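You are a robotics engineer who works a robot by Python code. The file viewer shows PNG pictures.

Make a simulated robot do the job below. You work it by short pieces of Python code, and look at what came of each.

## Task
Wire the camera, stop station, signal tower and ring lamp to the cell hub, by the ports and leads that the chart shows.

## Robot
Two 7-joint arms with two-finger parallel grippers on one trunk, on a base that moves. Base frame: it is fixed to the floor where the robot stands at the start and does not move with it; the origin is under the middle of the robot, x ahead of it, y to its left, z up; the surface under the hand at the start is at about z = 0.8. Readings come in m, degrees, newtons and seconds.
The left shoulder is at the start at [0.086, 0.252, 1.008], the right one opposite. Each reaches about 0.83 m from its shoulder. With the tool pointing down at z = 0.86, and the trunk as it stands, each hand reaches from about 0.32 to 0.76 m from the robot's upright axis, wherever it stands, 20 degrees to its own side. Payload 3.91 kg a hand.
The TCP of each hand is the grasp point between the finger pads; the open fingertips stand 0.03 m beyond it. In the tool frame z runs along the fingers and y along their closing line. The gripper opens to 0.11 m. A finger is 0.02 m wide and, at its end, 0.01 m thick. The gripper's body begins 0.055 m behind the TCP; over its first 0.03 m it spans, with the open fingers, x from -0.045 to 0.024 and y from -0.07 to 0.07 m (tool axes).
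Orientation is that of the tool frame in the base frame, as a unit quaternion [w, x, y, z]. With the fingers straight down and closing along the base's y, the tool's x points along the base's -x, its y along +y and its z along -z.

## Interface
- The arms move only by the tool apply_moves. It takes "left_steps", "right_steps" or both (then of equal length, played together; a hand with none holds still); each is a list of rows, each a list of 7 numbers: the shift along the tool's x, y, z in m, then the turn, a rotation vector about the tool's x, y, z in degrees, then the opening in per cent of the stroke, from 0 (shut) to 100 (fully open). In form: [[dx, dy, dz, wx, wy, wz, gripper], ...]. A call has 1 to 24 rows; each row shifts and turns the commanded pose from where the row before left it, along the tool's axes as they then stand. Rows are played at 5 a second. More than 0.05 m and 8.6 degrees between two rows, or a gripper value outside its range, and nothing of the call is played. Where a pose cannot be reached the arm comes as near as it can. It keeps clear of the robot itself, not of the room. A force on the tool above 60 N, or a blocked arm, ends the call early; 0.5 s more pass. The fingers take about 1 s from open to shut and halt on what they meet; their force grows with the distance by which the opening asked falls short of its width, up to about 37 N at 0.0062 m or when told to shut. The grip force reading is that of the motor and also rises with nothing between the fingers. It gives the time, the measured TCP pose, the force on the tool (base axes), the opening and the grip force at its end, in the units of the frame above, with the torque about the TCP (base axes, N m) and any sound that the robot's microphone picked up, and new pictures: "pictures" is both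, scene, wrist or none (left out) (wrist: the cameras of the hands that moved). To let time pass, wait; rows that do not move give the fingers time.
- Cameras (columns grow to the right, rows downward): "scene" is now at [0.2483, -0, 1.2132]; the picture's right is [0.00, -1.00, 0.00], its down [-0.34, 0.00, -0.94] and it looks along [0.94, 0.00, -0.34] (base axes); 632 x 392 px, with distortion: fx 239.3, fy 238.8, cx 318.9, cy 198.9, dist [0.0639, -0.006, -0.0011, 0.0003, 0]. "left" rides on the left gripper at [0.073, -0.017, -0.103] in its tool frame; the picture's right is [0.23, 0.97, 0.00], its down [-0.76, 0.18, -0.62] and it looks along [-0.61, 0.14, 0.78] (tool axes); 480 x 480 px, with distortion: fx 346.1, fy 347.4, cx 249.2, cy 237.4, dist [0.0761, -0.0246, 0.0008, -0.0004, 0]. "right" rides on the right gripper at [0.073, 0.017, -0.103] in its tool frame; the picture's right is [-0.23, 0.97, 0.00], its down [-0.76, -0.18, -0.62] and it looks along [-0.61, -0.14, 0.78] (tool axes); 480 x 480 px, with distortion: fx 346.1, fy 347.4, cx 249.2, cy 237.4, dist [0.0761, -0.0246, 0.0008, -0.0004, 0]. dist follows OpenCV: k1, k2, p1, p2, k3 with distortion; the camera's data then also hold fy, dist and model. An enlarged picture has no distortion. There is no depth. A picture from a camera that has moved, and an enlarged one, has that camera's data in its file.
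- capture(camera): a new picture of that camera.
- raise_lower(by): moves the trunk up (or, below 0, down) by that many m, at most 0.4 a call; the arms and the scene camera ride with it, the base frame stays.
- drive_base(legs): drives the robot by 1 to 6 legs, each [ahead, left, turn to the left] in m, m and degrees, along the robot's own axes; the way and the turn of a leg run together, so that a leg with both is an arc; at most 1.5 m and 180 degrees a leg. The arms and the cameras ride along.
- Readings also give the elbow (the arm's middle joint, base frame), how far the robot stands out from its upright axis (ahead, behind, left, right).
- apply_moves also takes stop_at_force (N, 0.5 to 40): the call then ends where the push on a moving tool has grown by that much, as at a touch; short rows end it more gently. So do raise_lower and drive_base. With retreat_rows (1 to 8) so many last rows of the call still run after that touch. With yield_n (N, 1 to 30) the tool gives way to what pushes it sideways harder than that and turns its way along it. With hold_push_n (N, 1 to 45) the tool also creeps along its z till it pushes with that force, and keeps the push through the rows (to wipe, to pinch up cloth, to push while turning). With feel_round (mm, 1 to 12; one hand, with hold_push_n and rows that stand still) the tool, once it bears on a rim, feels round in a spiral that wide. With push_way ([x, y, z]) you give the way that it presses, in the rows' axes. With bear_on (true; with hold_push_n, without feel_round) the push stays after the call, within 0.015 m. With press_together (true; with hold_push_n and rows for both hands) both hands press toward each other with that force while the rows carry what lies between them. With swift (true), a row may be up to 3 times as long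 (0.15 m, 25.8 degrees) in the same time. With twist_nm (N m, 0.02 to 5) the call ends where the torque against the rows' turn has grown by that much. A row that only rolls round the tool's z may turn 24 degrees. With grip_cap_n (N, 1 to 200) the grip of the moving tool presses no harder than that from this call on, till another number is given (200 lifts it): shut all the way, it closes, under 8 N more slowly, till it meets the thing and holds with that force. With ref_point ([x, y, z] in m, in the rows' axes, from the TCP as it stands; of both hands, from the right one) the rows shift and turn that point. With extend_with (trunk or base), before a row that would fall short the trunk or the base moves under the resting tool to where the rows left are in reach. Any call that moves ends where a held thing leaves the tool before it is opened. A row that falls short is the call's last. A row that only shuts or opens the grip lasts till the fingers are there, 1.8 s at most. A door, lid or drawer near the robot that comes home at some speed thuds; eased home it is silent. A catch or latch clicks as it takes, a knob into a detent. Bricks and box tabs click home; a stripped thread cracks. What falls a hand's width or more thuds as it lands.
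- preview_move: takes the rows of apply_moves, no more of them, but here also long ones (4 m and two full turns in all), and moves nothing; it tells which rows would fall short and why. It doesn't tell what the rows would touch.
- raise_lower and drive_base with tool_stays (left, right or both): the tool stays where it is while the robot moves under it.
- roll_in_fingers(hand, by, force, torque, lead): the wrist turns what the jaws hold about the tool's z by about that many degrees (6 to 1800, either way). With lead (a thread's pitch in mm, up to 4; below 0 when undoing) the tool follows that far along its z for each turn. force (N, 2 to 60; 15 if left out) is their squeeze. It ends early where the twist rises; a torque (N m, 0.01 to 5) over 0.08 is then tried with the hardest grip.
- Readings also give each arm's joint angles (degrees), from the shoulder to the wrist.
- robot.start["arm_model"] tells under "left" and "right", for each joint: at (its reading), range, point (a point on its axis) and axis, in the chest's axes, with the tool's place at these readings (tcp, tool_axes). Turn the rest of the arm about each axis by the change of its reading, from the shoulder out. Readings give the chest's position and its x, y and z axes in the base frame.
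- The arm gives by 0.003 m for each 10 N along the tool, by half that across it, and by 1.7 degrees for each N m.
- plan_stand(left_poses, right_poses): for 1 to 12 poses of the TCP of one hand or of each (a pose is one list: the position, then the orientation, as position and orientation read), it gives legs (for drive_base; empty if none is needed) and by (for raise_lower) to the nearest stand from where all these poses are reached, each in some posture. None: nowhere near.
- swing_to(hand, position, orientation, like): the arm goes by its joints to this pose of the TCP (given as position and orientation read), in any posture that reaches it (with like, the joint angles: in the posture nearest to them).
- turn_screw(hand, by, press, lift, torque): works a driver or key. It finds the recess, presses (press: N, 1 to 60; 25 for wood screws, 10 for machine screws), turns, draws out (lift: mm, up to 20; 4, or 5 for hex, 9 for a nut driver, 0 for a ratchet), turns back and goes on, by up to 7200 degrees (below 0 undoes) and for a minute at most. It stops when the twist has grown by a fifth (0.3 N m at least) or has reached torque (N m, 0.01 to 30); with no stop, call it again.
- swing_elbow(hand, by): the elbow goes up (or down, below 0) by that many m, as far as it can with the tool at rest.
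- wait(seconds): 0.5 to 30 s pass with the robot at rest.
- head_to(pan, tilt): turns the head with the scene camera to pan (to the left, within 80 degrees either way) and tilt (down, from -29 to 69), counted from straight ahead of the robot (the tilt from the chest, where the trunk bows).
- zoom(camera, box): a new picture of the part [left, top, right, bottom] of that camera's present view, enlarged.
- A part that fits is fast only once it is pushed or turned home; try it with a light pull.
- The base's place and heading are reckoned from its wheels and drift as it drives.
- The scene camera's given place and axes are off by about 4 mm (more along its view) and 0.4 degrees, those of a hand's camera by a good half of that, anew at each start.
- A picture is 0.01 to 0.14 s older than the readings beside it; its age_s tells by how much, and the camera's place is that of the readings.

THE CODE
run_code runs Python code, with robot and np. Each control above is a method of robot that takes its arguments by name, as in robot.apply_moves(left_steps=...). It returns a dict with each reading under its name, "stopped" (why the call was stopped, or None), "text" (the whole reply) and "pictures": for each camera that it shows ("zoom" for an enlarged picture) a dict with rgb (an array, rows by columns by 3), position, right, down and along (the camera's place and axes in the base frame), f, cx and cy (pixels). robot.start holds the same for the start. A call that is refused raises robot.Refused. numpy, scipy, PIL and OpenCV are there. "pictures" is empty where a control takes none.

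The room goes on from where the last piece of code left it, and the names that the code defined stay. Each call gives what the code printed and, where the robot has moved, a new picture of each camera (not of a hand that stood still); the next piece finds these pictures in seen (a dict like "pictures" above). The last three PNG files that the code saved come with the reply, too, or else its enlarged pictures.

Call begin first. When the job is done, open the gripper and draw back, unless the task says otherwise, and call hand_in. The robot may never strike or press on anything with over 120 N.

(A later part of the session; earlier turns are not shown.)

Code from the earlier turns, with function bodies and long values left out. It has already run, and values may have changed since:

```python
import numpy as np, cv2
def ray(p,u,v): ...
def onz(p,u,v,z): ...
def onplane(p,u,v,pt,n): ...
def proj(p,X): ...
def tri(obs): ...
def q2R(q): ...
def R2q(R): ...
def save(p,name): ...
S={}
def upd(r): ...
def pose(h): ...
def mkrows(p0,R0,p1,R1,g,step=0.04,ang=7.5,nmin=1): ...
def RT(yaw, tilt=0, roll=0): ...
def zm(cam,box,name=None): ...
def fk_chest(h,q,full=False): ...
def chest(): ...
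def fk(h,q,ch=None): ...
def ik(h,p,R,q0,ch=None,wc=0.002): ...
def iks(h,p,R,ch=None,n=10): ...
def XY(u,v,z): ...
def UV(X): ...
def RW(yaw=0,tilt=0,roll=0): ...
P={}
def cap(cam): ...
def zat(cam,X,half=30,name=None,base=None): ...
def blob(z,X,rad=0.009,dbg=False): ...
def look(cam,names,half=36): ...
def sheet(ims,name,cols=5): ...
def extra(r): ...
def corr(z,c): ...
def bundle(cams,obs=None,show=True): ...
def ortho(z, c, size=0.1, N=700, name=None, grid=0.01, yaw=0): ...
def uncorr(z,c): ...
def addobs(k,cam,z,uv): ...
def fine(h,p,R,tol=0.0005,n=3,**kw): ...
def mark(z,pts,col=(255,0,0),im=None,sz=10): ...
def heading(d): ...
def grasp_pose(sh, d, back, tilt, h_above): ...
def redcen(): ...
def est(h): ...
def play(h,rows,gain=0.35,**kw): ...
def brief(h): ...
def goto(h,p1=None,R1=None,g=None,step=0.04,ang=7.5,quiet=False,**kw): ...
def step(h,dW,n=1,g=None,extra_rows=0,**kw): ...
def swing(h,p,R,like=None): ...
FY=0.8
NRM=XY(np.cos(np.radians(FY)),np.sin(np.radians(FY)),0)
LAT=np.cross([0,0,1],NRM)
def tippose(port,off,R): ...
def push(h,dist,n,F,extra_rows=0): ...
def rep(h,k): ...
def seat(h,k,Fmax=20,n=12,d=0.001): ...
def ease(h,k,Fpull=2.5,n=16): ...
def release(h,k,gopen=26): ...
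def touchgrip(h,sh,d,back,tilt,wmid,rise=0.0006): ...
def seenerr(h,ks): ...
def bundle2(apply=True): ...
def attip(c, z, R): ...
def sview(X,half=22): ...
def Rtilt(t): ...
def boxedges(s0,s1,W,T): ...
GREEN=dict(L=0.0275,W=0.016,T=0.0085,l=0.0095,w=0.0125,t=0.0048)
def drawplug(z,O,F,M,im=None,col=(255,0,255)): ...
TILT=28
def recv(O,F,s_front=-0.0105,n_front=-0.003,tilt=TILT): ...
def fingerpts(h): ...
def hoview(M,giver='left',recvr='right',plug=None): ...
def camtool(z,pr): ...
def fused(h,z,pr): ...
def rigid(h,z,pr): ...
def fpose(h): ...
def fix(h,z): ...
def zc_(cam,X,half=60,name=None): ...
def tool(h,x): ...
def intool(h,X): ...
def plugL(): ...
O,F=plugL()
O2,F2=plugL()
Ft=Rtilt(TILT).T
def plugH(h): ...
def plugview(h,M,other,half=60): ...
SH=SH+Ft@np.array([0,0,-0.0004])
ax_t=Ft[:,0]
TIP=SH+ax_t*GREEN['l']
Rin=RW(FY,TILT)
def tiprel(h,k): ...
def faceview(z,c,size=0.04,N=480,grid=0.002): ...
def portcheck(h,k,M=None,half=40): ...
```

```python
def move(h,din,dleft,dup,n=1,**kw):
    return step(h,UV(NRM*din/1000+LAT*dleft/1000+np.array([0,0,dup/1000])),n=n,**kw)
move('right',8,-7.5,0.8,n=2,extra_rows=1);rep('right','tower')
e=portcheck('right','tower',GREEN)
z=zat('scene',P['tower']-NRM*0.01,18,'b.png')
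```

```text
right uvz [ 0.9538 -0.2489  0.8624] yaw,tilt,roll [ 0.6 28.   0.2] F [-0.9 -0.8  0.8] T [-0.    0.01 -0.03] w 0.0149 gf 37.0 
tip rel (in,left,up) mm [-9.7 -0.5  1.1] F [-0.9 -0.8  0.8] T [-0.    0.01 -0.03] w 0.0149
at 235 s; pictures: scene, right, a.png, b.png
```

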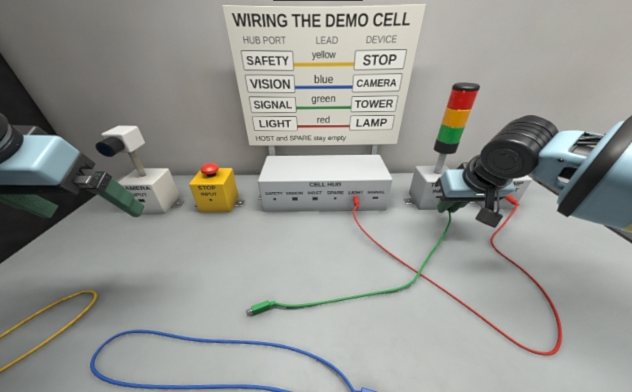

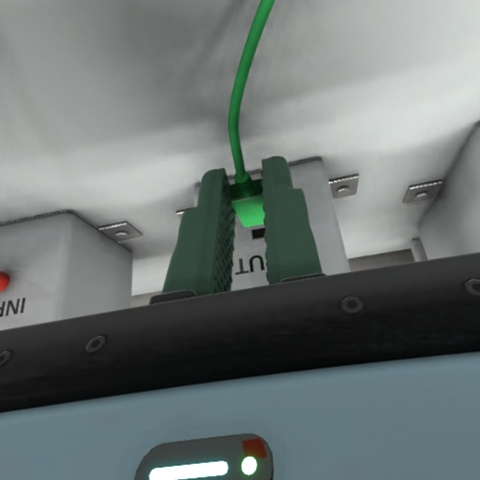

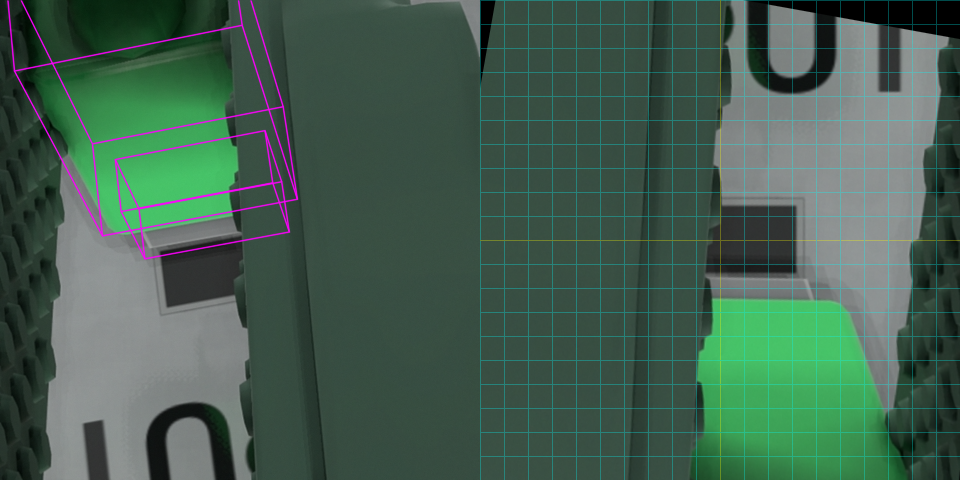

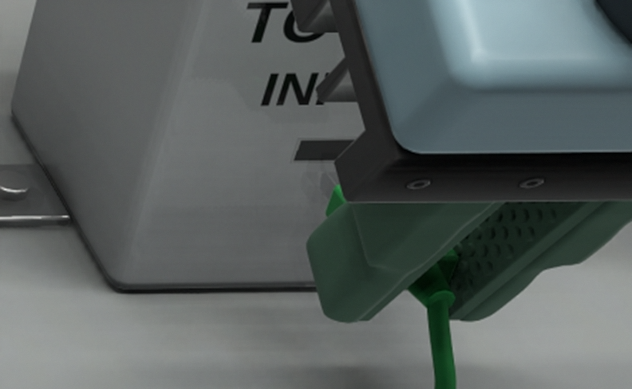

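```python
move('right',4,0,0,n=2)
r=push('right',0.015,22,6);rep('right','tower')
e=portcheck('right','tower',GREEN)
```

```text
right uvz [ 0.9568 -0.2484  0.8623] yaw,tilt,roll [ 0.5 28.1  0.1] F [-0.2  0.8 -0.1] T [ 0.03 -0.02 -0.03] w 0.0149 gf 37.1 
  !! stopped in row 20 (right hand): the force on the tool changed by as much as was asked; the commanded pose now lies on the row's line, as far along as the tool got
tip rel (in,left,up) mm [3.7 0.  0.6] F [ 0.1  0.3 -0.5] T [-0.02  0.03 -0.05] w 0.0149
at 241 s; pictures: scene, right, a.png
```

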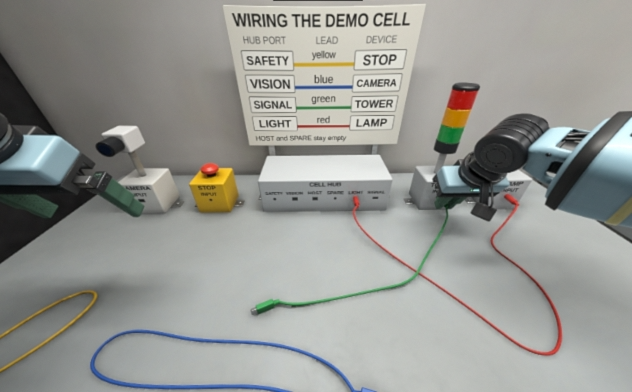

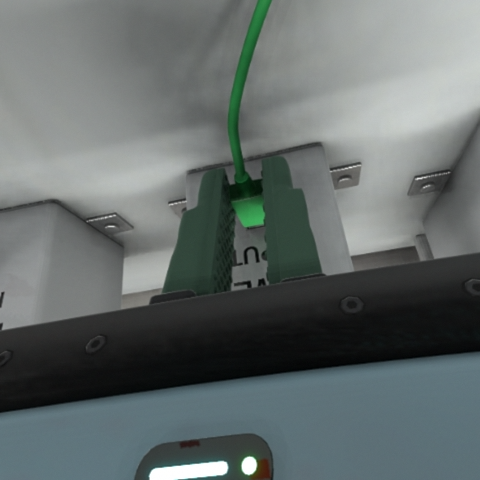

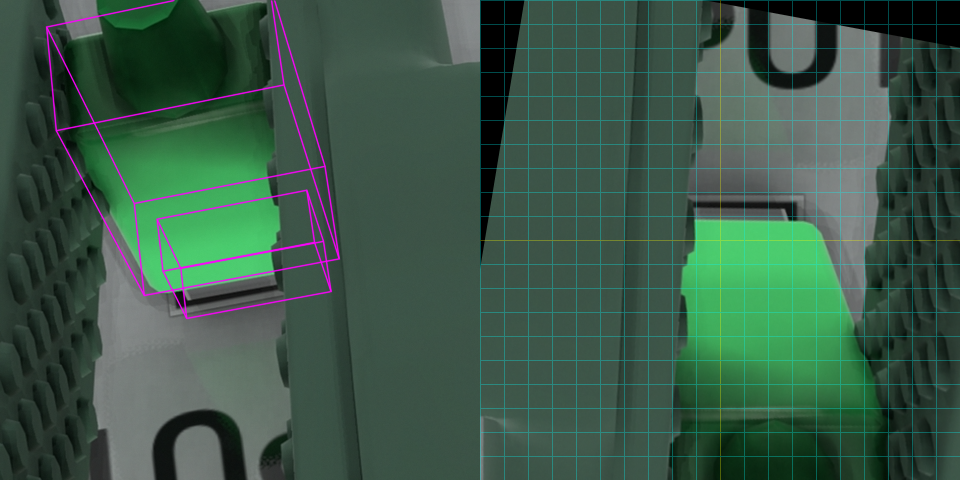

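```python
seat('right','tower',18,n=16)
e=portcheck('right','tower',GREEN)
```

```text
tip rel (in,left,up) mm [ 3.8 -0.8  0. ] F [-2.8 -2.   0.4] T [-0.02  0.16 -0.08] w 0.0149
tip rel (in,left,up) mm [ 4.3 -0.   0.4] F [-5.9 -2.3  0. ] T [-0.01  0.17 -0.08] w 0.0149
tip rel (in,left,up) mm [ 4.8 -0.2  0.5] F [-8.1 -1.6  0.5] T [-0.05  0.11 -0.12] w 0.0149
tip rel (in,left,up) mm [5.5 0.7 0.2] F [-9.9 -1.8  0. ] T [-0.05  0.19 -0.08] w 0.0149
tip rel (in,left,up) mm [ 5.5 -0.2 -0.2] F [-10.9  -1.5  -0.8] T [-0.04  0.24 -0.06] w 0.0149
tip rel (in,left,up) mm [ 6.3 -0.9  0.5] F [-12.   -2.3   0.3] T [-0.03  0.23 -0.1 ] w 0.0149
tip rel (in,left,up) mm [ 7.1 -0.6  0. ] F [-9.5 -2.8 -0.2] T [-0.06  0.17 -0.1 ] w 0.0149
  !! heard: snap
tip rel (in,left,up) mm [ 7.7 -0.6  0. ] F [-9.5 -2.1 -0.4] T [-0.05  0.2  -0.08] w 0.0149
tip rel (in,left,up) mm [ 9.3 -0.6  0.2] F [-8.9 -1.6  0.4] T [-0.05  0.19 -0.08] w 0.0149
tip rel (in,left,up) mm [ 9.8 -0.4  0.1] F [-10.8  -2.8  -0.6] T [-0.04  0.21 -0.12] w 0.0149
tip rel (in,left,up) mm [10.1 -0.3  0.2] F [-13.6  -3.1  -0.1] T [-0.02  0.28 -0.13] w 0.0149
tip rel (in,left,up) mm [10.2 -0.2  0.3] F [-17.6  -3.1   0. ] T [-0.05  0.29 -0.12] w 0.0149
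tip rel (in,left,up) mm [ 9.  -1.1 -0.3] F [-19.   -4.    0.5] T [-0.07  0.33 -0.15] w 0.0149
at 250 s; pictures: scene, right, a.png
```

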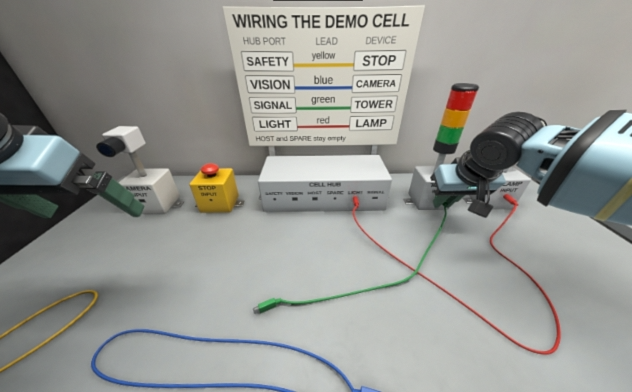

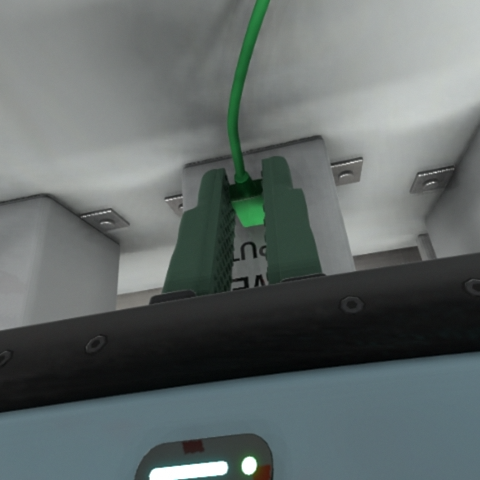

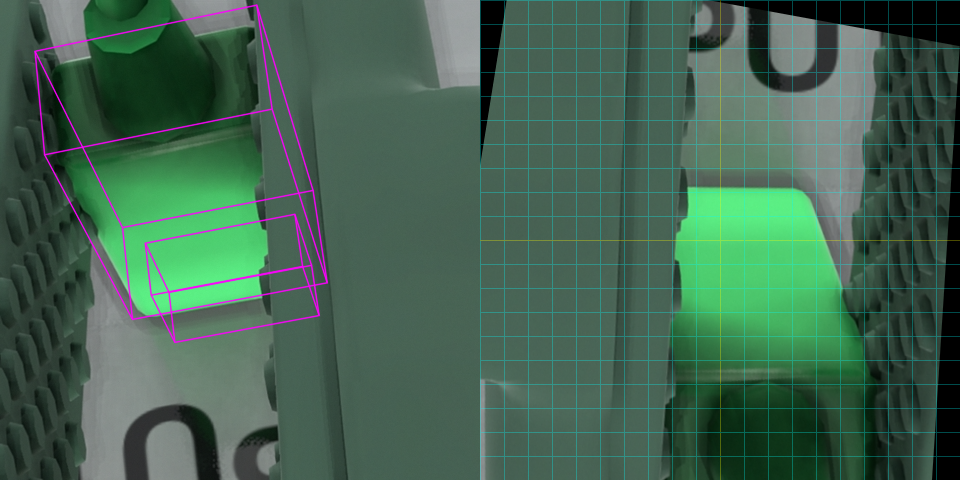

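```python
ease('right','tower',2.0)
release('right','tower',30)
step('right',[-0.03,0,0.015],n=2,g=80)
z=zat('right',P['tower']-NRM*0.015,60,'a.png')
sc=cap('scene')
z=zm('scene',[235,285,300,326],'b.png')
print(UV(onz(sc,254,311,0.808)),UV(onz(sc,282,301,0.808)))
```

```text
tip rel (in,left,up) mm [10.3 -0.5 -0.5] F [-14.  -2.  -1.] T [-0.01  0.26 -0.06] w 0.0149
tip rel (in,left,up) mm [ 9.5 -0.6  0.1] F [-7.9 -1.2 -0.5] T [-0.02  0.16 -0.1 ] w 0.0149
tip rel (in,left,up) mm [ 9.5 -0.6  0.1] F [-5.8 -1.8 -0.1] T [-0.05  0.11 -0.07] w 0.0149
tip rel (in,left,up) mm [ 9.8 -1.   0.4] F [-2.7 -2.  -0.1] T [-0.02  0.11 -0.08] w 0.0149
tip rel (in,left,up) mm [ 9.8 -1.   0.4] F [-1.  -2.4 -0.6] T [-0.04  0.05 -0.13] w 0.0149
tip rel (in,left,up) mm [ 9.8 -1.   0.4] F [ 0.1 -2.8  0.1] T [-0.07  0.04 -0.16] w 0.0149
tip rel (in,left,up) mm [10.3 -0.9 -0.4] F [ 2.1 -2.7 -1.1] T [-0.01  0.01 -0.11] w 0.0149
right uvz [ 0.9738 -0.2491  0.8598] yaw,tilt,roll [ 0.7 28.  -0.2] F [ 1.9 -2.2  0.4] T [-0.04  0.02 -0.09] w 0.0149 gf 37.0 
right uvz [ 0.9738 -0.2493  0.8598] yaw,tilt,roll [ 0.7 28.2 -0.2] F [-0.8 -1.5  0. ] T [-0.04  0.04 -0.07] w 0.0149 gf 37.1 
right uvz [ 0.9738 -0.2494  0.8598] yaw,tilt,roll [ 0.8 28.2  0. ] F [0.4 1.6 0.4] T [0.05 0.01 0.06] w 0.0149 gf 37.0 
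right uvz [ 0.973  -0.2507  0.8617] yaw,tilt,roll [ 0.8 28.2  0. ] F [ 0.3 -0.4 -0.6] T [ 0.   -0.03 -0.01] w 0.0326 gf 0.1 
right uvz [ 0.9588 -0.2498  0.8926] yaw,tilt,roll [ 0.8 28.2  0. ] F [ 0.2  0.5 -0.9] T [-0.02  0.03  0.01] w 0.0326 gf 0.0 
right uvz [ 0.9304 -0.2495  0.9077] yaw,tilt,roll [ 1.1 28.2 -0. ] F [ 0.1  0.6 -0.4] T [-0.01  0.02  0.  ] w 0.088 gf 0.2 
[0.735  0.1533 0.808 ] [0.7517 0.1096 0.808 ]
at 259 s; pictures: scene, right, a.png, b.png
```

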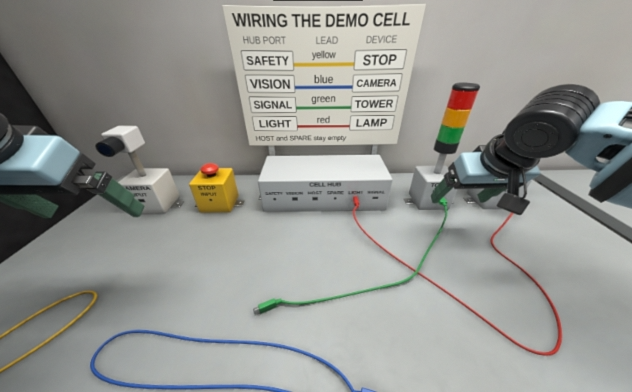

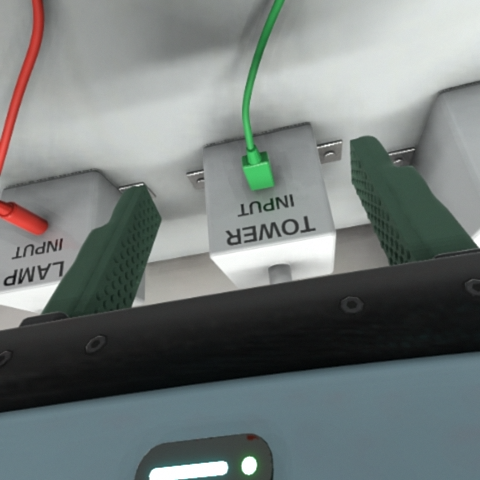

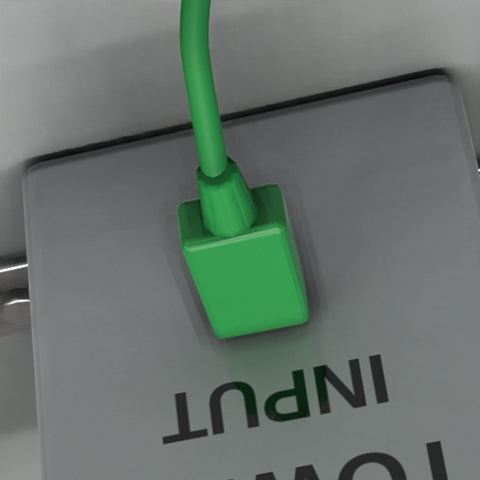

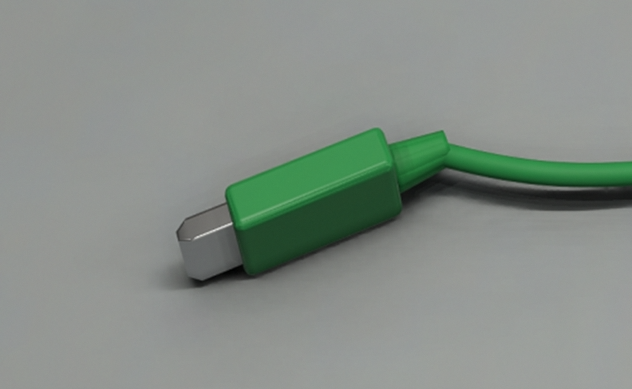

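```python
goto('right',XY(0.80,-0.25,0.98),RW(10,25),g=32)
g2=XY(0.743,0.13,0.808)
goto('left',XY(0.765,0.16,0.90),RW(0,5),g=60)
zA=zc_('left',g2,60)
goto('left',XY(0.735,0.15,0.87),RW(-69,20),g=40)
zB=zc_('left',g2,60)
save(np.hstack([zA['rgb'],zB['rgb']]),'a.png')
ql=np.array(S['left_joint angles']);qr=np.array(S['right_joint angles']);print(ql,qr)
for c,h,th in [((0.80,0.05,0.905),45,55),((0.80,0.05,0.905),70,65),((0.80,0.05,0.905),70,75),((0.80,0.05,0.905),30,55)]:
    X=XY(*c);Rl=RW(h-180,20,th);Rr=RW(h,28,90-th)
    a=ik('left',X-Rl@np.array([0,0,0.03]),Rl,ql);b=ik('right',X-Rr@np.array([-0.02,0,0.03]),Rr,qr)
    print(c,h,th,a[0].round(0),round(a[1],4),round(a[2]),UV(fk('left',a[0])[2][3]),b[0].round(0),round(b[1],4),round(b[2]))
```

```text
right uvz [ 0.7995 -0.2485  0.982 ] yaw,tilt,roll [ 9.7 25.   0.1] F [ 0.2  0.6 -0.1] T [ 0.06  0.03 -0.02] w 0.0353 gf 0.0 
left uvz [0.7634 0.1591 0.9017] yaw,tilt,roll [0.3 4.7 0.1] F [-0.8  0.1  0.6] T [-0.01 -0.01  0.01] w 0.0659 gf 0.0 
left uvz [0.7347 0.1487 0.8698] yaw,tilt,roll [-69.2  19.7  -0.1] F [0.2 0.8 0.2] T [-0.01 -0.    0.  ] w 0.0442 gf 0.0 
[118.4  41.4 -73.7 120.8  88.1 -83.2   9.7] [142.9  62.  -84.6 113.7  89.4 -87.   42.3]
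(0.8, 0.05, 0.905) 45 55 [102.  38. -59. 117.  77. -55. -73.] 0.0 27 [0.618  0.4863 0.9114] [111.  32. -63. 102. 101. -72.  30.] 0.0 42
(0.8, 0.05, 0.905) 70 65 [100.  37. -66. 132.  30. -63. -30.] 0.0 12 [0.6185 0.476  0.8947] [119.  27. -69.  90. 111. -82.  -1.] 0.0 33
(0.8, 0.05, 0.905) 70 75 [ 90.  37. -63. 134.  15. -58. -32.] 0.0 10 [0.5971 0.4772 0.8556] [121.  28. -71.  96. 103. -79.   1.] 0.0 36
(0.8, 0.05, 0.905) 30 55 [102.  36. -57. 107.  97. -59. -99.] 0.0 37 [0.6249 0.4757 0.9104] [112.  34. -64. 112.  88. -67.  52.] 0.0 32
at 265 s; pictures: scene, right, left, a.png
```

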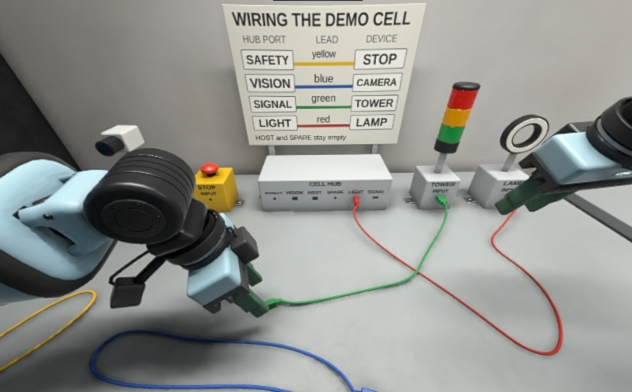

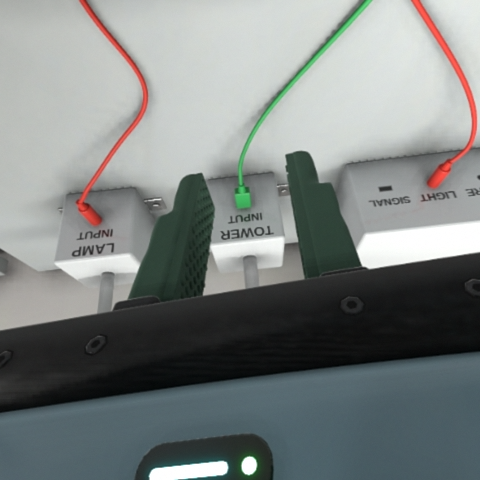

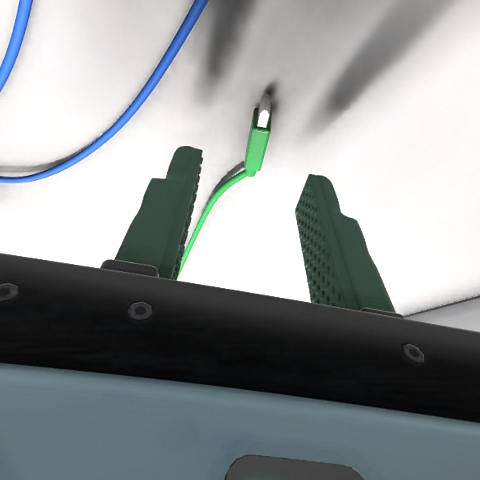

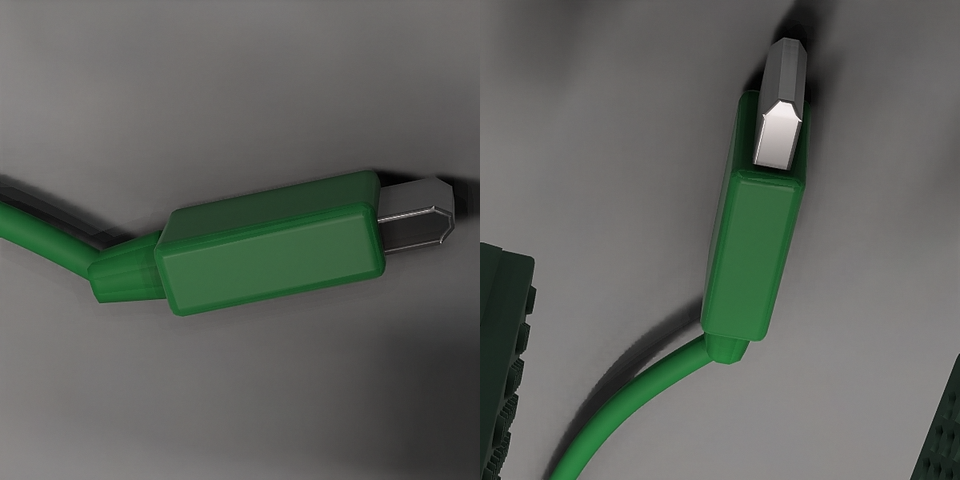

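```python
def topface(zA,zB,pts):
    Q=[]
    for a,b in pts:
        X,e=tri([(zA,*a),(zB,*b)]);print(UV(X),e);Q.append(X)
    Q=np.array(Q);dv=Q[1]+Q[2]-Q[0]-Q[3];lv=Q[0]+Q[1]-Q[2]-Q[3]
    print('len',np.linalg.norm(dv)/2,'wid',np.linalg.norm(lv)/2,'heading',heading(dv),'pitch',np.degrees(np.arcsin(dv[2]/np.linalg.norm(dv))),'roll',np.degrees(np.arcsin(lv[2]/np.linalg.norm(lv))))
    return Q,dv/np.linalg.norm(dv)
Q,dv=topface(zA,zB,[((153,247),(220,332)),((375,201),(252,172)),((386,275),(326,182)),((175,318),(286,342))])
```

```text
[0.7454 0.1195 0.8152] [0.0002, 0.0002]
[0.7337 0.1448 0.8163] [0.0003, 0.0003]
[0.7418 0.1479 0.8152] [0.0003, 0.0003]
[0.7534 0.1231 0.815 ] [0.0003, 0.0003]
len 0.027662154594555732 wid 0.008761521397193762 heading 115.03353195284944 pitch 1.3677346542103888 roll 4.258201079601624
at 265 s; pictures: none, as the robot has not moved
```

```python
dv[2]=0;dv/=np.linalg.norm(dv);hd=heading(dv)
shg=(Q[1]+Q[2])/2;Og=shg.copy();Og[2]=0.8078
Fg=np.stack([dv,[0,0,1.],np.cross(dv,[0,0,1.])],1)  # a, wide(up), n(right)
Rg=RW(hd-180,20)
c=shg-dv*0.009;c[2]=0.8105
pg=c-Rg@np.array([-0.01,0,0.03])
goto('left',pg+[0,0,0.02],Rg,g=22)
goto('left',pg,Rg,step=0.005,stop_at_force=3)
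z=zc_('left',Og-dv*0.008,60);save(mark(z,fingerpts('left'),im=drawplug(z,Og,Fg,GREEN)),'a.png')
print(((fingerpts('left')-Og)@Fg*1000).round(1).tolist())
```

```text
left uvz [0.7336 0.1557 0.8569] yaw,tilt,roll [-64.7  20.1  -0.3] F [-0.5 -1.3  0.3] T [-0.01  0.02  0.02] w 0.0241 gf 0.0 
left uvz [0.7318 0.1536 0.8364] yaw,tilt,roll [-64.9  19.8  -0.1] F [-0.4  0.2  0.7] T [-0.01 -0.01  0.02] w 0.0241 gf 0.0 
[[-11.2, 3.5, -14.8], [-11.2, 3.5, 10.9], [7.6, -3.2, -14.8], [7.6, -3.3, 10.9]]
at 267 s; pictures: scene, left, a.png
```

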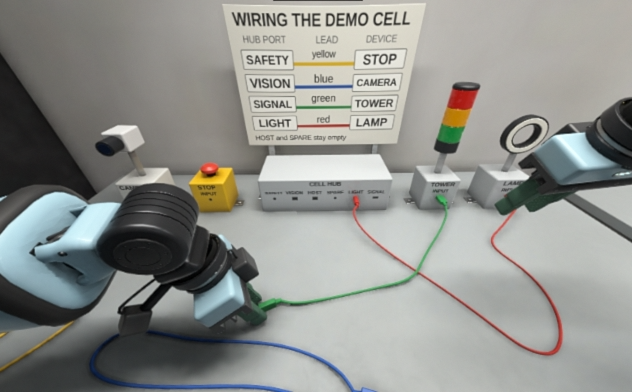

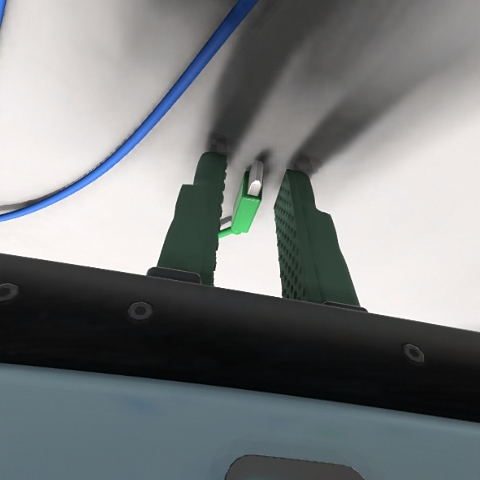

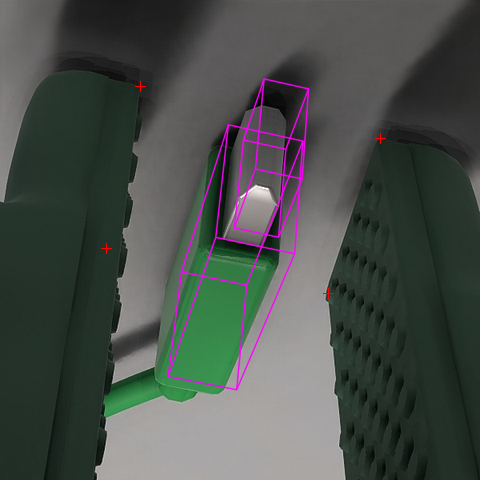

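```python
Qn=np.array([onz(z,*c,0.8156) for c in[(156,386),(200,250),(279,262),(219,394)]])
dO=Qn.mean(0)-(Og+Fg@np.array([-0.01375,0.008,0]));dO[2]=0;print(Fg.T@dO*1000);Og=Og+dO
fp=(fingerpts('left')-Og)@Fg;print((fp*1000).round(1).tolist())
step('left',UV(Fg@np.array([-0.0088-fp[0,0],-0.001,-fp[:,2].mean()])),extra_rows=1)
step('left',[0,0,0],g=11,extra_rows=1)
step('left',[0,0,0],g=0,extra_rows=3)
FLt=np.stack([-Rtilt(20).T[:,0],Rtilt(20).T[:,2],np.cross(-Rtilt(20).T[:,0],Rtilt(20).T[:,2])],1) # plug frame in the left tool
z=zc_('left',Og-dv*0.008,60)
PL=intool('left',Og);PL[1]=0;print(PL)
def plugL():
    p,R=fpose('left');return p+R@PL,R@FLt
im1=drawplug(z,*plugL(),GREEN)
step('left',[0,0,0.03],n=3)
HC=XY(0.80,0.05,0.905);HH=50.;TH=58.
Rl=RW(HH-180,20,TH)
goto('left',HC-Rl@PL,Rl,step=0.015,ang=5)
O,F=plugL();z=zc_('left',O-F[:,0]*0.008,60)
save(np.hstack([im1,drawplug(z,O,F,GREEN)]),'a.png');print(UV(F[:,0]),UV(F[:,1]),UV(F[:,2]),UV(S['left_elbow']))
```

```text
[-2.511   0.     -1.2034]
[[-8.7, 3.5, -13.6], [-8.7, 3.5, 12.1], [10.1, -3.2, -13.6], [10.1, -3.3, 12.1]]
left uvz [0.7341 0.1566 0.8343] yaw,tilt,roll [-64.9  19.8  -0.1] F [ 0.9 -0.3  0.3] T [0.02 0.02 0.02] w 0.0241 gf 0.1 
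left uvz [0.734  0.1566 0.8343] yaw,tilt,roll [-64.9  19.8  -0.1] F [-0.9  0.  -0.8] T [-0.02  0.03 -0.01] w 0.0117 gf 0.0 
left uvz [0.734  0.1566 0.8343] yaw,tilt,roll [-64.9  19.8  -0.1] F [ 0.5 -0.   0.4] T [ 0.02 -0.    0.02] w 0.0076 gf 37.3 
[-0.003   0.      0.0294]
left uvz [0.7345 0.1546 0.8642] yaw,tilt,roll [-64.8  19.7  -0.2] F [ 0.2  0.2 -0.2] T [-0.03 -0.02  0.  ] w 0.0076 gf 37.3 
left uvz [0.7905 0.0751 0.9197] yaw,tilt,roll [-130.    10.3   58.6] F [-0.2 -0.5  0.1] T [ 0.03  0.   -0.01] w 0.0076 gf 37.0 
[ 0.6428  0.766  -0.0009] [-0.6533  0.5489  0.5215] [ 0.4    -0.3346  0.8532] [0.6117 0.5096 0.9589]
at 274 s; pictures: scene, left, a.png
```

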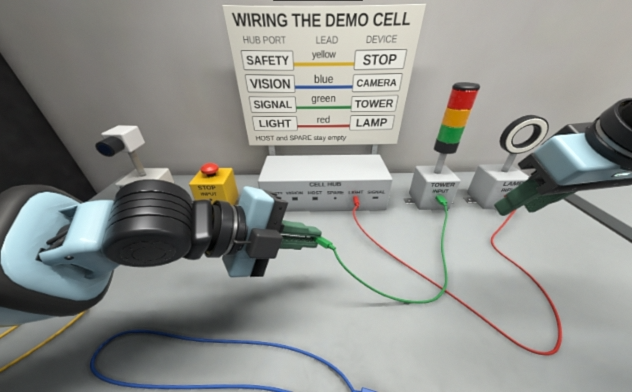

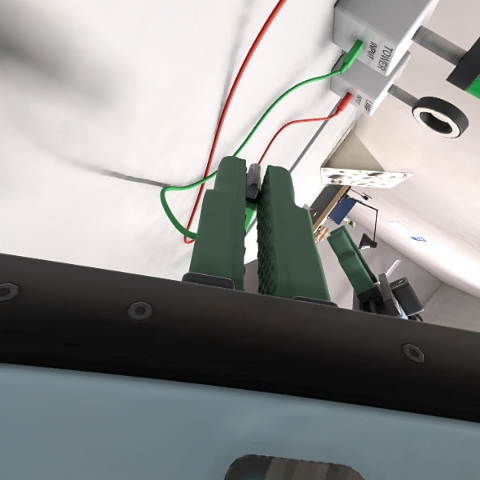

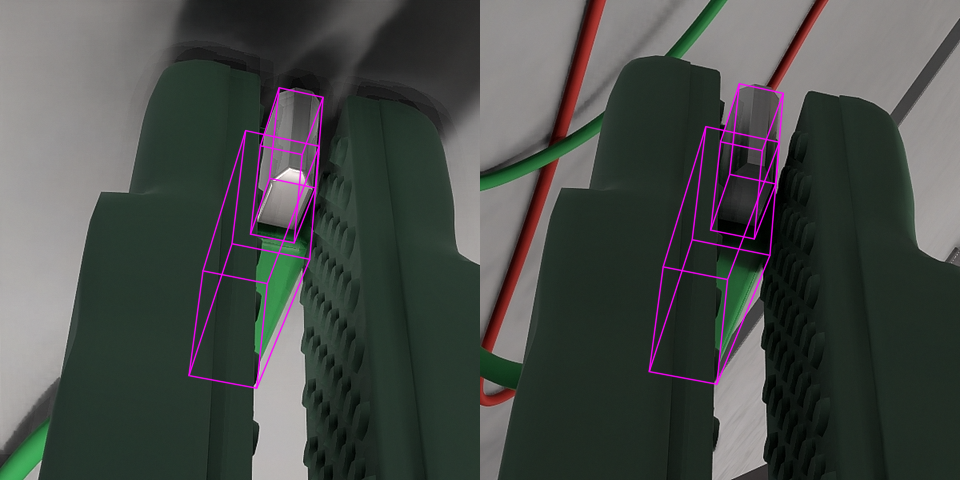

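```python
O,F=plugL();pr,Rr=recv(O,F)
goto('right',pr+F@np.array([-0.04,0,0.09])+XY(0,-0.04,0),Rr,g=32)
goto('right',pr+F@np.array([-0.015,0,0.035]),Rr,step=0.015)
O,F=plugL();pr,Rr=recv(O,F)
goto('right',pr+F@np.array([-0.007,0,0.010]),Rr,step=0.008,stop_at_force=3)
zr1,zl1=hoview(GREEN,plug=plugL)
z=zat('scene',O,25,'b.png')
```

```text
right uvz [ 0.7962 -0.0814  0.9982] yaw,tilt,roll [49.8 23.6 31.6] F [ 0.2 -0.5 -0.3] T [ 0.01 -0.02  0.  ] w 0.0353 gf 0.0 
right uvz [ 0.7902 -0.005   0.951 ] yaw,tilt,roll [49.9 23.5 31.6] F [-0.2 -0.6 -0.1] T [ 0.01 -0.03  0.01] w 0.0353 gf 0.1 
right uvz [0.7857 0.0081 0.9307] yaw,tilt,roll [49.9 23.5 31.6] F [-0.1  0.9 -0.5] T [-0.01 -0.   -0.04] w 0.0353 gf 0.1 
recv finger corners in plug frame mm [[-18.1, -19.0, 7.5], [-18.0, 17.9, 7.5], [-35.7, -18.9, -2.0], [-35.7, 18.0, -1.9]]
at 280 s; pictures: scene, right, a.png, b.png
```

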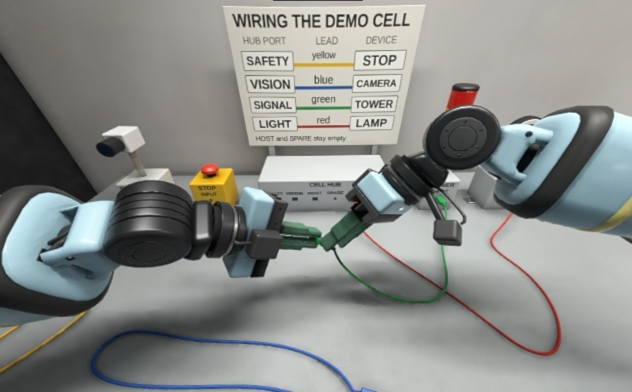

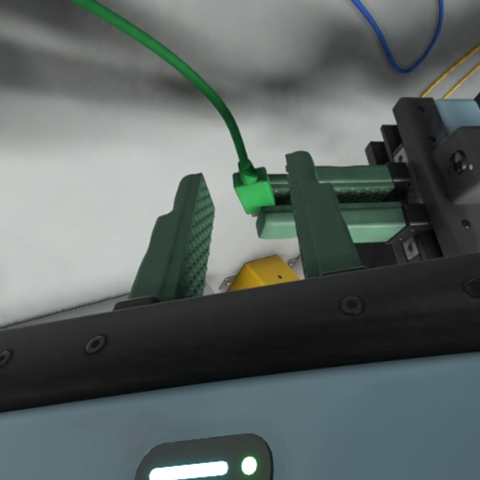

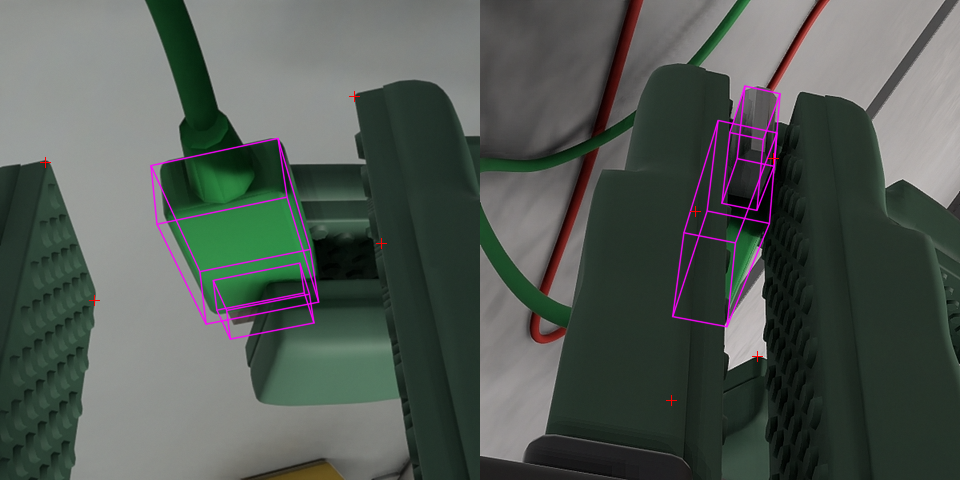

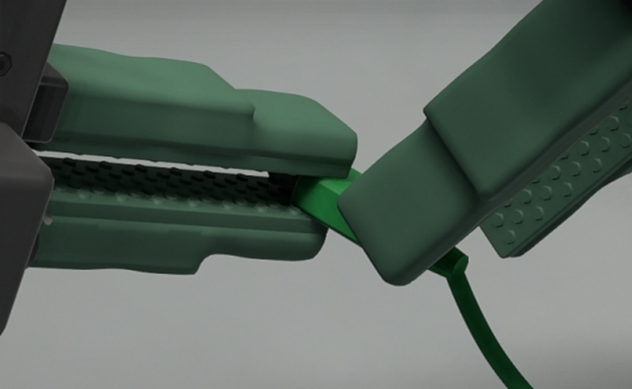

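```python
O,F=plugL()
step('right',UV(F@np.array([0.0,0.001,-0.0105])),n=4,stop_at_force=3)
step('right',UV(F@np.array([0.006,0,0])),n=4,stop_at_force=3,g=22)
zr1,zl1=hoview(GREEN,plug=plugL)
z=zat('scene',O,25,'b.png')
```

```text
right uvz [0.7816 0.0128 0.9228] yaw,tilt,roll [49.9 23.5 31.6] F [1.1 0.7 0.4] T [ 0.   -0.01  0.01] w 0.0353 gf 0.1 
right uvz [0.7852 0.0164 0.9231] yaw,tilt,roll [49.6 23.2 31.3] F [-0.5  0.1  0.9] T [-0.    0.01 -0.02] w 0.0239 gf 0.1 
recv finger corners in plug frame mm [[-12.0, -11.9, -2.1], [-11.9, 13.6, -2.2], [-29.7, -11.8, -11.4], [-29.6, 13.7, -11.5]]
at 282 s; pictures: scene, right, a.png, b.png
```

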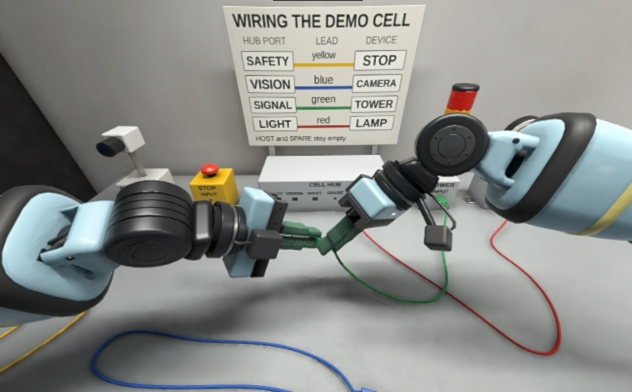

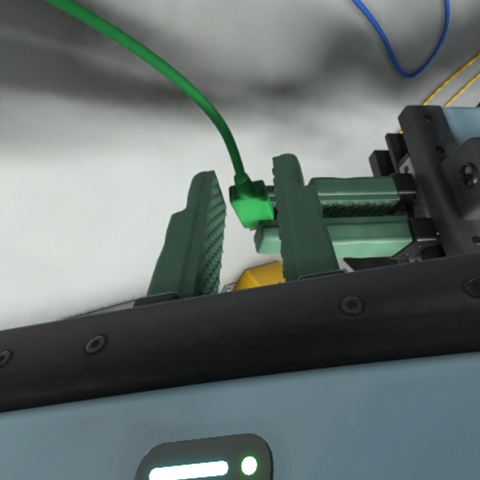

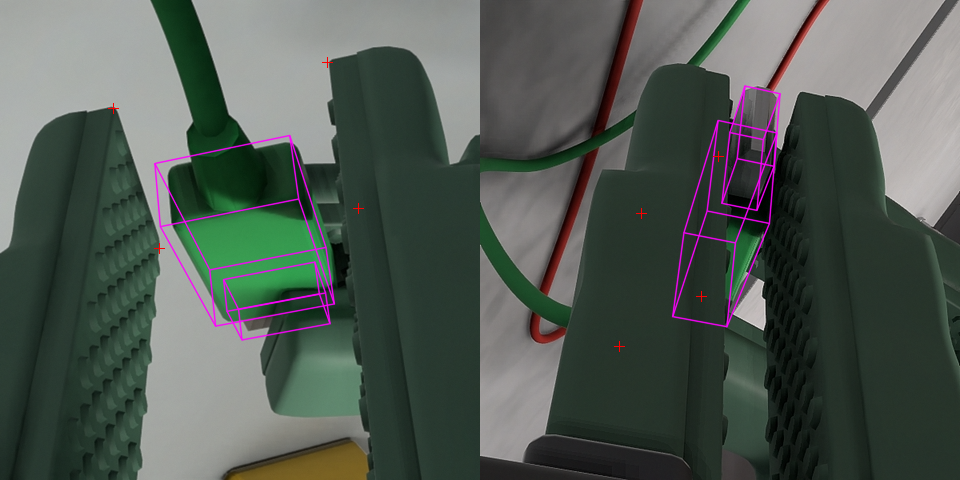

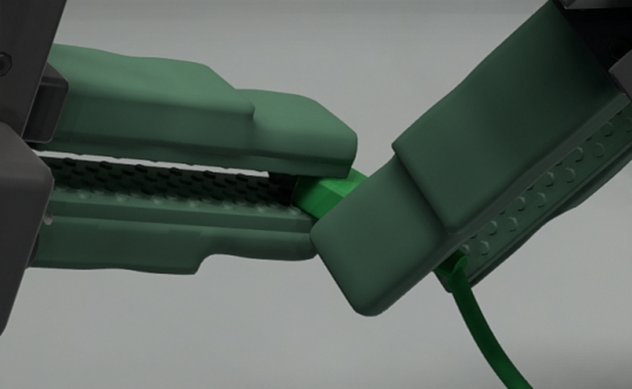

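```python
step('right',UV(F@np.array([0.0012,0,-0.0005])),extra_rows=1,stop_at_force=3)
step('right',[0,0,0],g=17,extra_rows=1)
step('right',[0,0,0],g=0,extra_rows=3);brief('left')
O2,F2=plugL();SH=intool('right',O2);print(SH,fpose('right')[1].T@F2);SH[1]=0
assert S['right_width']>0.012
step('left',[0,0,0],g=20,extra_rows=2)
step('left',UV(F@np.array([0.014,0.005,0])),n=3,stop_at_force=4)
step('left',UV(F@np.array([0.008,0.035,0])),n=3,g=70)
p0,R0=est('left');goto('left',p0+F@np.array([-0.025,0.03,0]),RW(HH-180,0,TH))
z1,z2=plugview('right',GREEN,'left')
```

```text
right uvz [0.7838 0.0186 0.9221] yaw,tilt,roll [49.6 23.2 31.3] F [ 0.5 -0.1  0.4] T [-0.02  0.02 -0.02] w 0.0239 gf 0.1 
right uvz [0.7838 0.0186 0.9222] yaw,tilt,roll [49.6 23.2 31.3] F [0.3 0.2 0.3] T [-0.02 -0.03  0.  ] w 0.0189 gf 0.1 
right uvz [0.785  0.0187 0.9205] yaw,tilt,roll [49.7 23.5 31.5] F [ 0.7 -0.4  0.6] T [-0.03 -0.01 -0.02] w 0.0148 gf 36.9 
left uvz [0.7901 0.0752 0.9201] yaw,tilt,roll [-130.    10.3   58.6] F [-1.5  0.5  0.6] T [ 0.06 -0.02 -0.04] w 0.0076 gf 37.0 
[-0.0209  0.0003  0.0305] [[-0.8825  0.0025 -0.4703]
 [ 0.0024  1.      0.0008]
 [ 0.4703 -0.0005 -0.8825]]
left uvz [0.7896 0.0757 0.9202] yaw,tilt,roll [-130.7   10.    58.3] F [-0.2 -0.1  0.1] T [ 0.01  0.01 -0.01] w 0.0217 gf 0.0 
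left uvz [0.7952 0.0893 0.9218] yaw,tilt,roll [-130.6   10.1   58.2] F [-0.7  0.5  0. ] T [-0.01  0.02 -0.01] w 0.0217 gf 0.0 
left uvz [0.7771 0.1128 0.9415] yaw,tilt,roll [-131.1   10.1   58.1] F [ 0.3 -0.2  0.3] T [-0.01 -0.    0.02] w 0.077 gf 0.1 
left uvz [0.7402 0.1112 0.9546] yaw,tilt,roll [-129.5    0.4   58.1] F [ 0.   0.8 -0.6] T [ 0.   -0.01 -0.03] w 0.077 gf 0.0
at 289 s; pictures: scene, right, left, a.png
```

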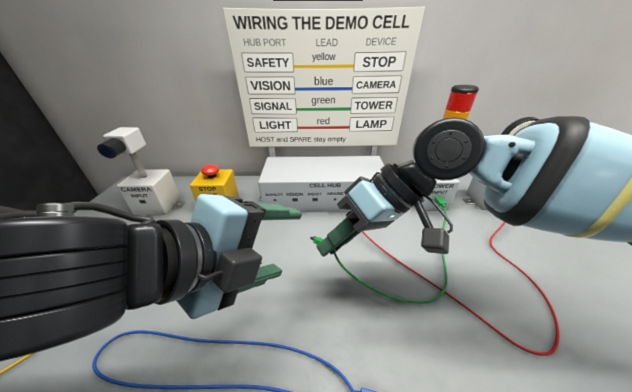

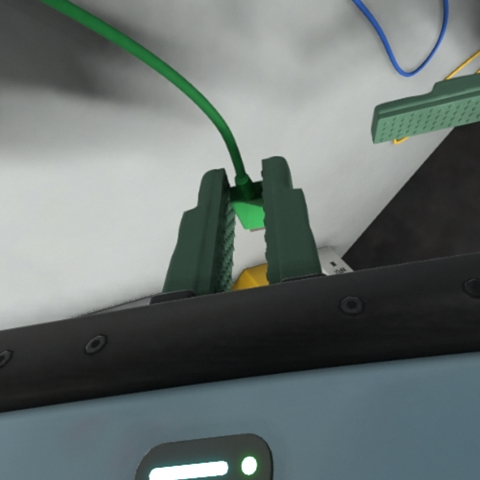

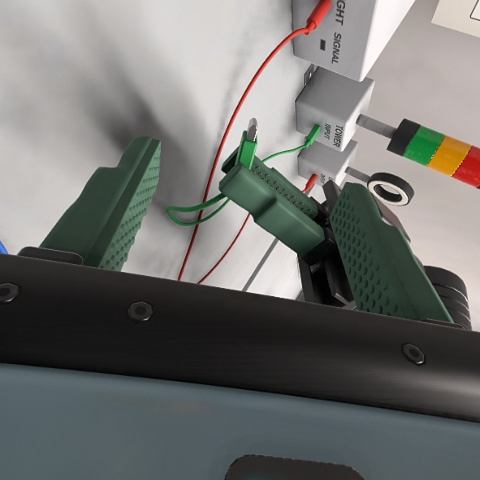

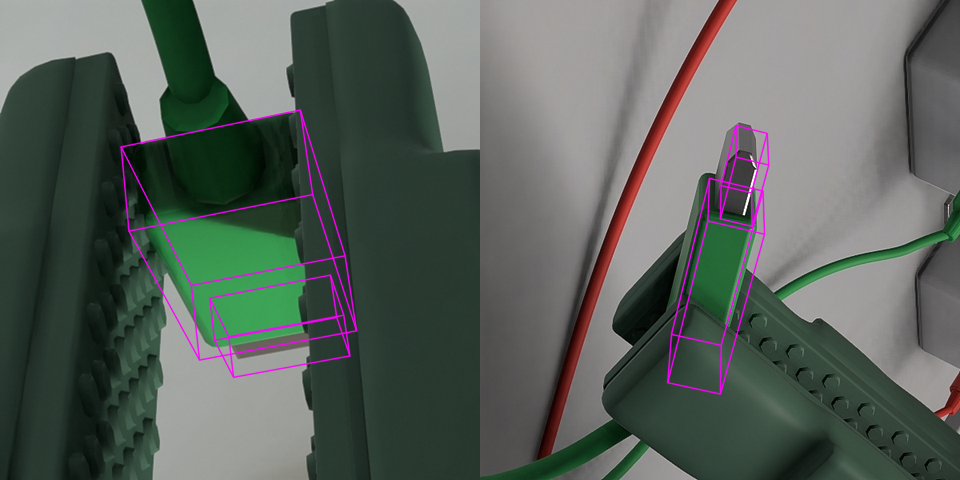

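```python
SH=SH+Ft@np.array([0.0005,0,-0.0012]);TIP=SH+ax_t*GREEN['l']
z1=zc_('right',tool('right',SH)-F[:,0]*0.012,50);save(drawplug(z1,*plugH('right'),GREEN),'b.png')
goto('left',XY(0.78,0.25,0.98),RW(-80,10,10),g=100)
goto('left',XY(0.80,0.38,0.98),RW(0,25))
goto('right',XY(0.82,-0.07,0.895),RW(15,TILT),step=0.015,ang=5)
goto('right',XY(0.87,-0.09,0.88),Rin,step=0.015)
goto('right',tippose(P['signal'],0.04,Rin)+LAT*0.002,Rin,step=0.015)
goto('right',tippose(P['signal'],0.012,Rin),Rin,step=0.01,stop_at_force=4);rep('right','signal')
e=portcheck('right','signal',GREEN)
```

```text
left uvz [0.7798 0.2498 0.9806] yaw,tilt,roll [-80.1   9.7   9.8] F [-0.2  0.2  0.6] T [-0.01  0.03  0.01] w 0.1098 gf 0.1 
left uvz [0.8011 0.3813 0.9809] yaw,tilt,roll [ 0.1 25.  -0.2] F [-0.4 -0.1  0.5] T [-0.04 -0.05  0.01] w 0.1098 gf 0.0 
right uvz [ 0.8188 -0.0701  0.895 ] yaw,tilt,roll [15.  28.  -0.1] F [-0.5  0.1 -0.7] T [-0.01  0.02  0.  ] w 0.0148 gf 36.5 
right uvz [ 0.8703 -0.0909  0.8793] yaw,tilt,roll [ 1.2 28.3  0.1] F [-0.7 -0.1 -0.3] T [0.03 0.03 0.  ] w 0.0148 gf 36.7 
right uvz [ 0.9221 -0.0933  0.8581] yaw,tilt,roll [ 1.  28.   0.1] F [ 0.3 -0.3 -0.1] T [-0.03  0.01  0.01] w 0.0148 gf 37.2 
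right uvz [ 0.9504 -0.0935  0.8584] yaw,tilt,roll [ 1.  28.   0.1] F [ 0.2  0.1 -0.1] T [-0.03 -0.01 -0.02] w 0.0148 gf 37.4 
tip rel (in,left,up) mm [-11.9   0.5  -0.7] F [ 0.2  0.1 -0.1] T [-0.03 -0.01 -0.02] w 0.0148
at 300 s; pictures: scene, right, left, b.png, a.png
```

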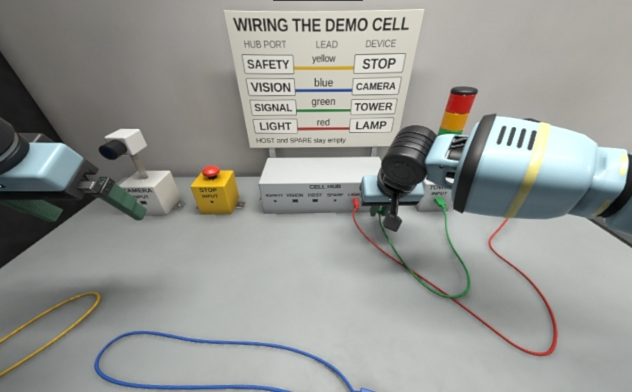

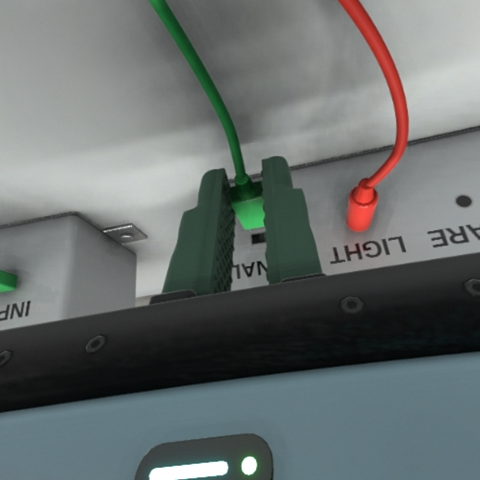

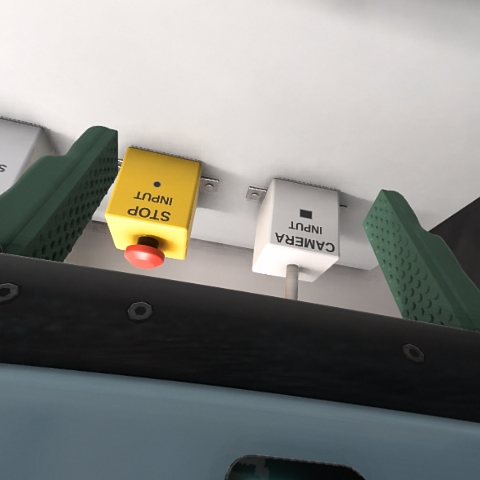

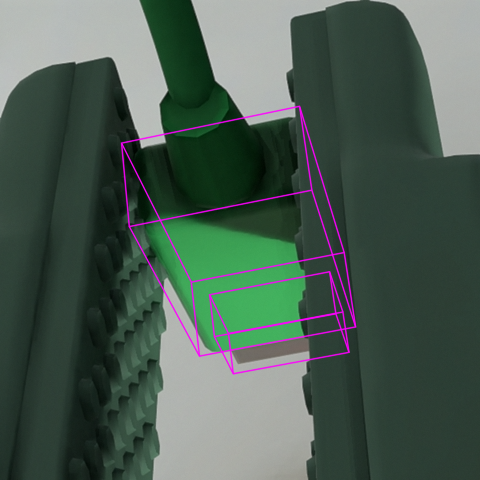

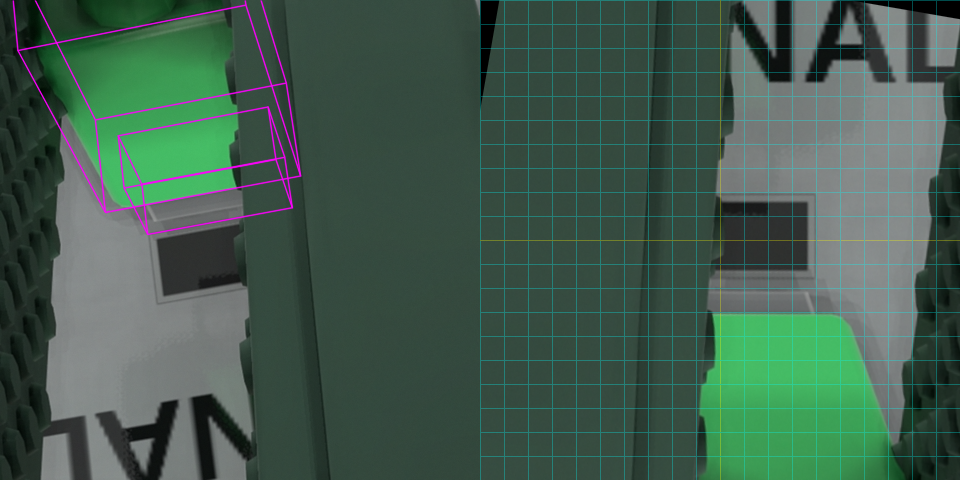

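```python
move('right',6,-0.9,0.4,n=2)
r=push('right',0.015,22,6);rep('right','signal')
e=portcheck('right','signal',GREEN)
```

```text
right uvz [ 0.9562 -0.0941  0.859 ] yaw,tilt,roll [ 0.8 27.8  0.1] F [ 0.8 -0.4  0. ] T [0.05 0.01 0.02] w 0.0148 gf 37.4 
  !! stopped in row 15 (right hand): the force on the tool changed by as much as was asked; the commanded pose now lies on the row's line, as far along as the tool got
tip rel (in,left,up) mm [ 1.2 -0.3  1. ] F [-0.1  0.7  0. ] T [ 0.02  0.02 -0.02] w 0.0148
at 305 s; pictures: scene, right, a.png
```

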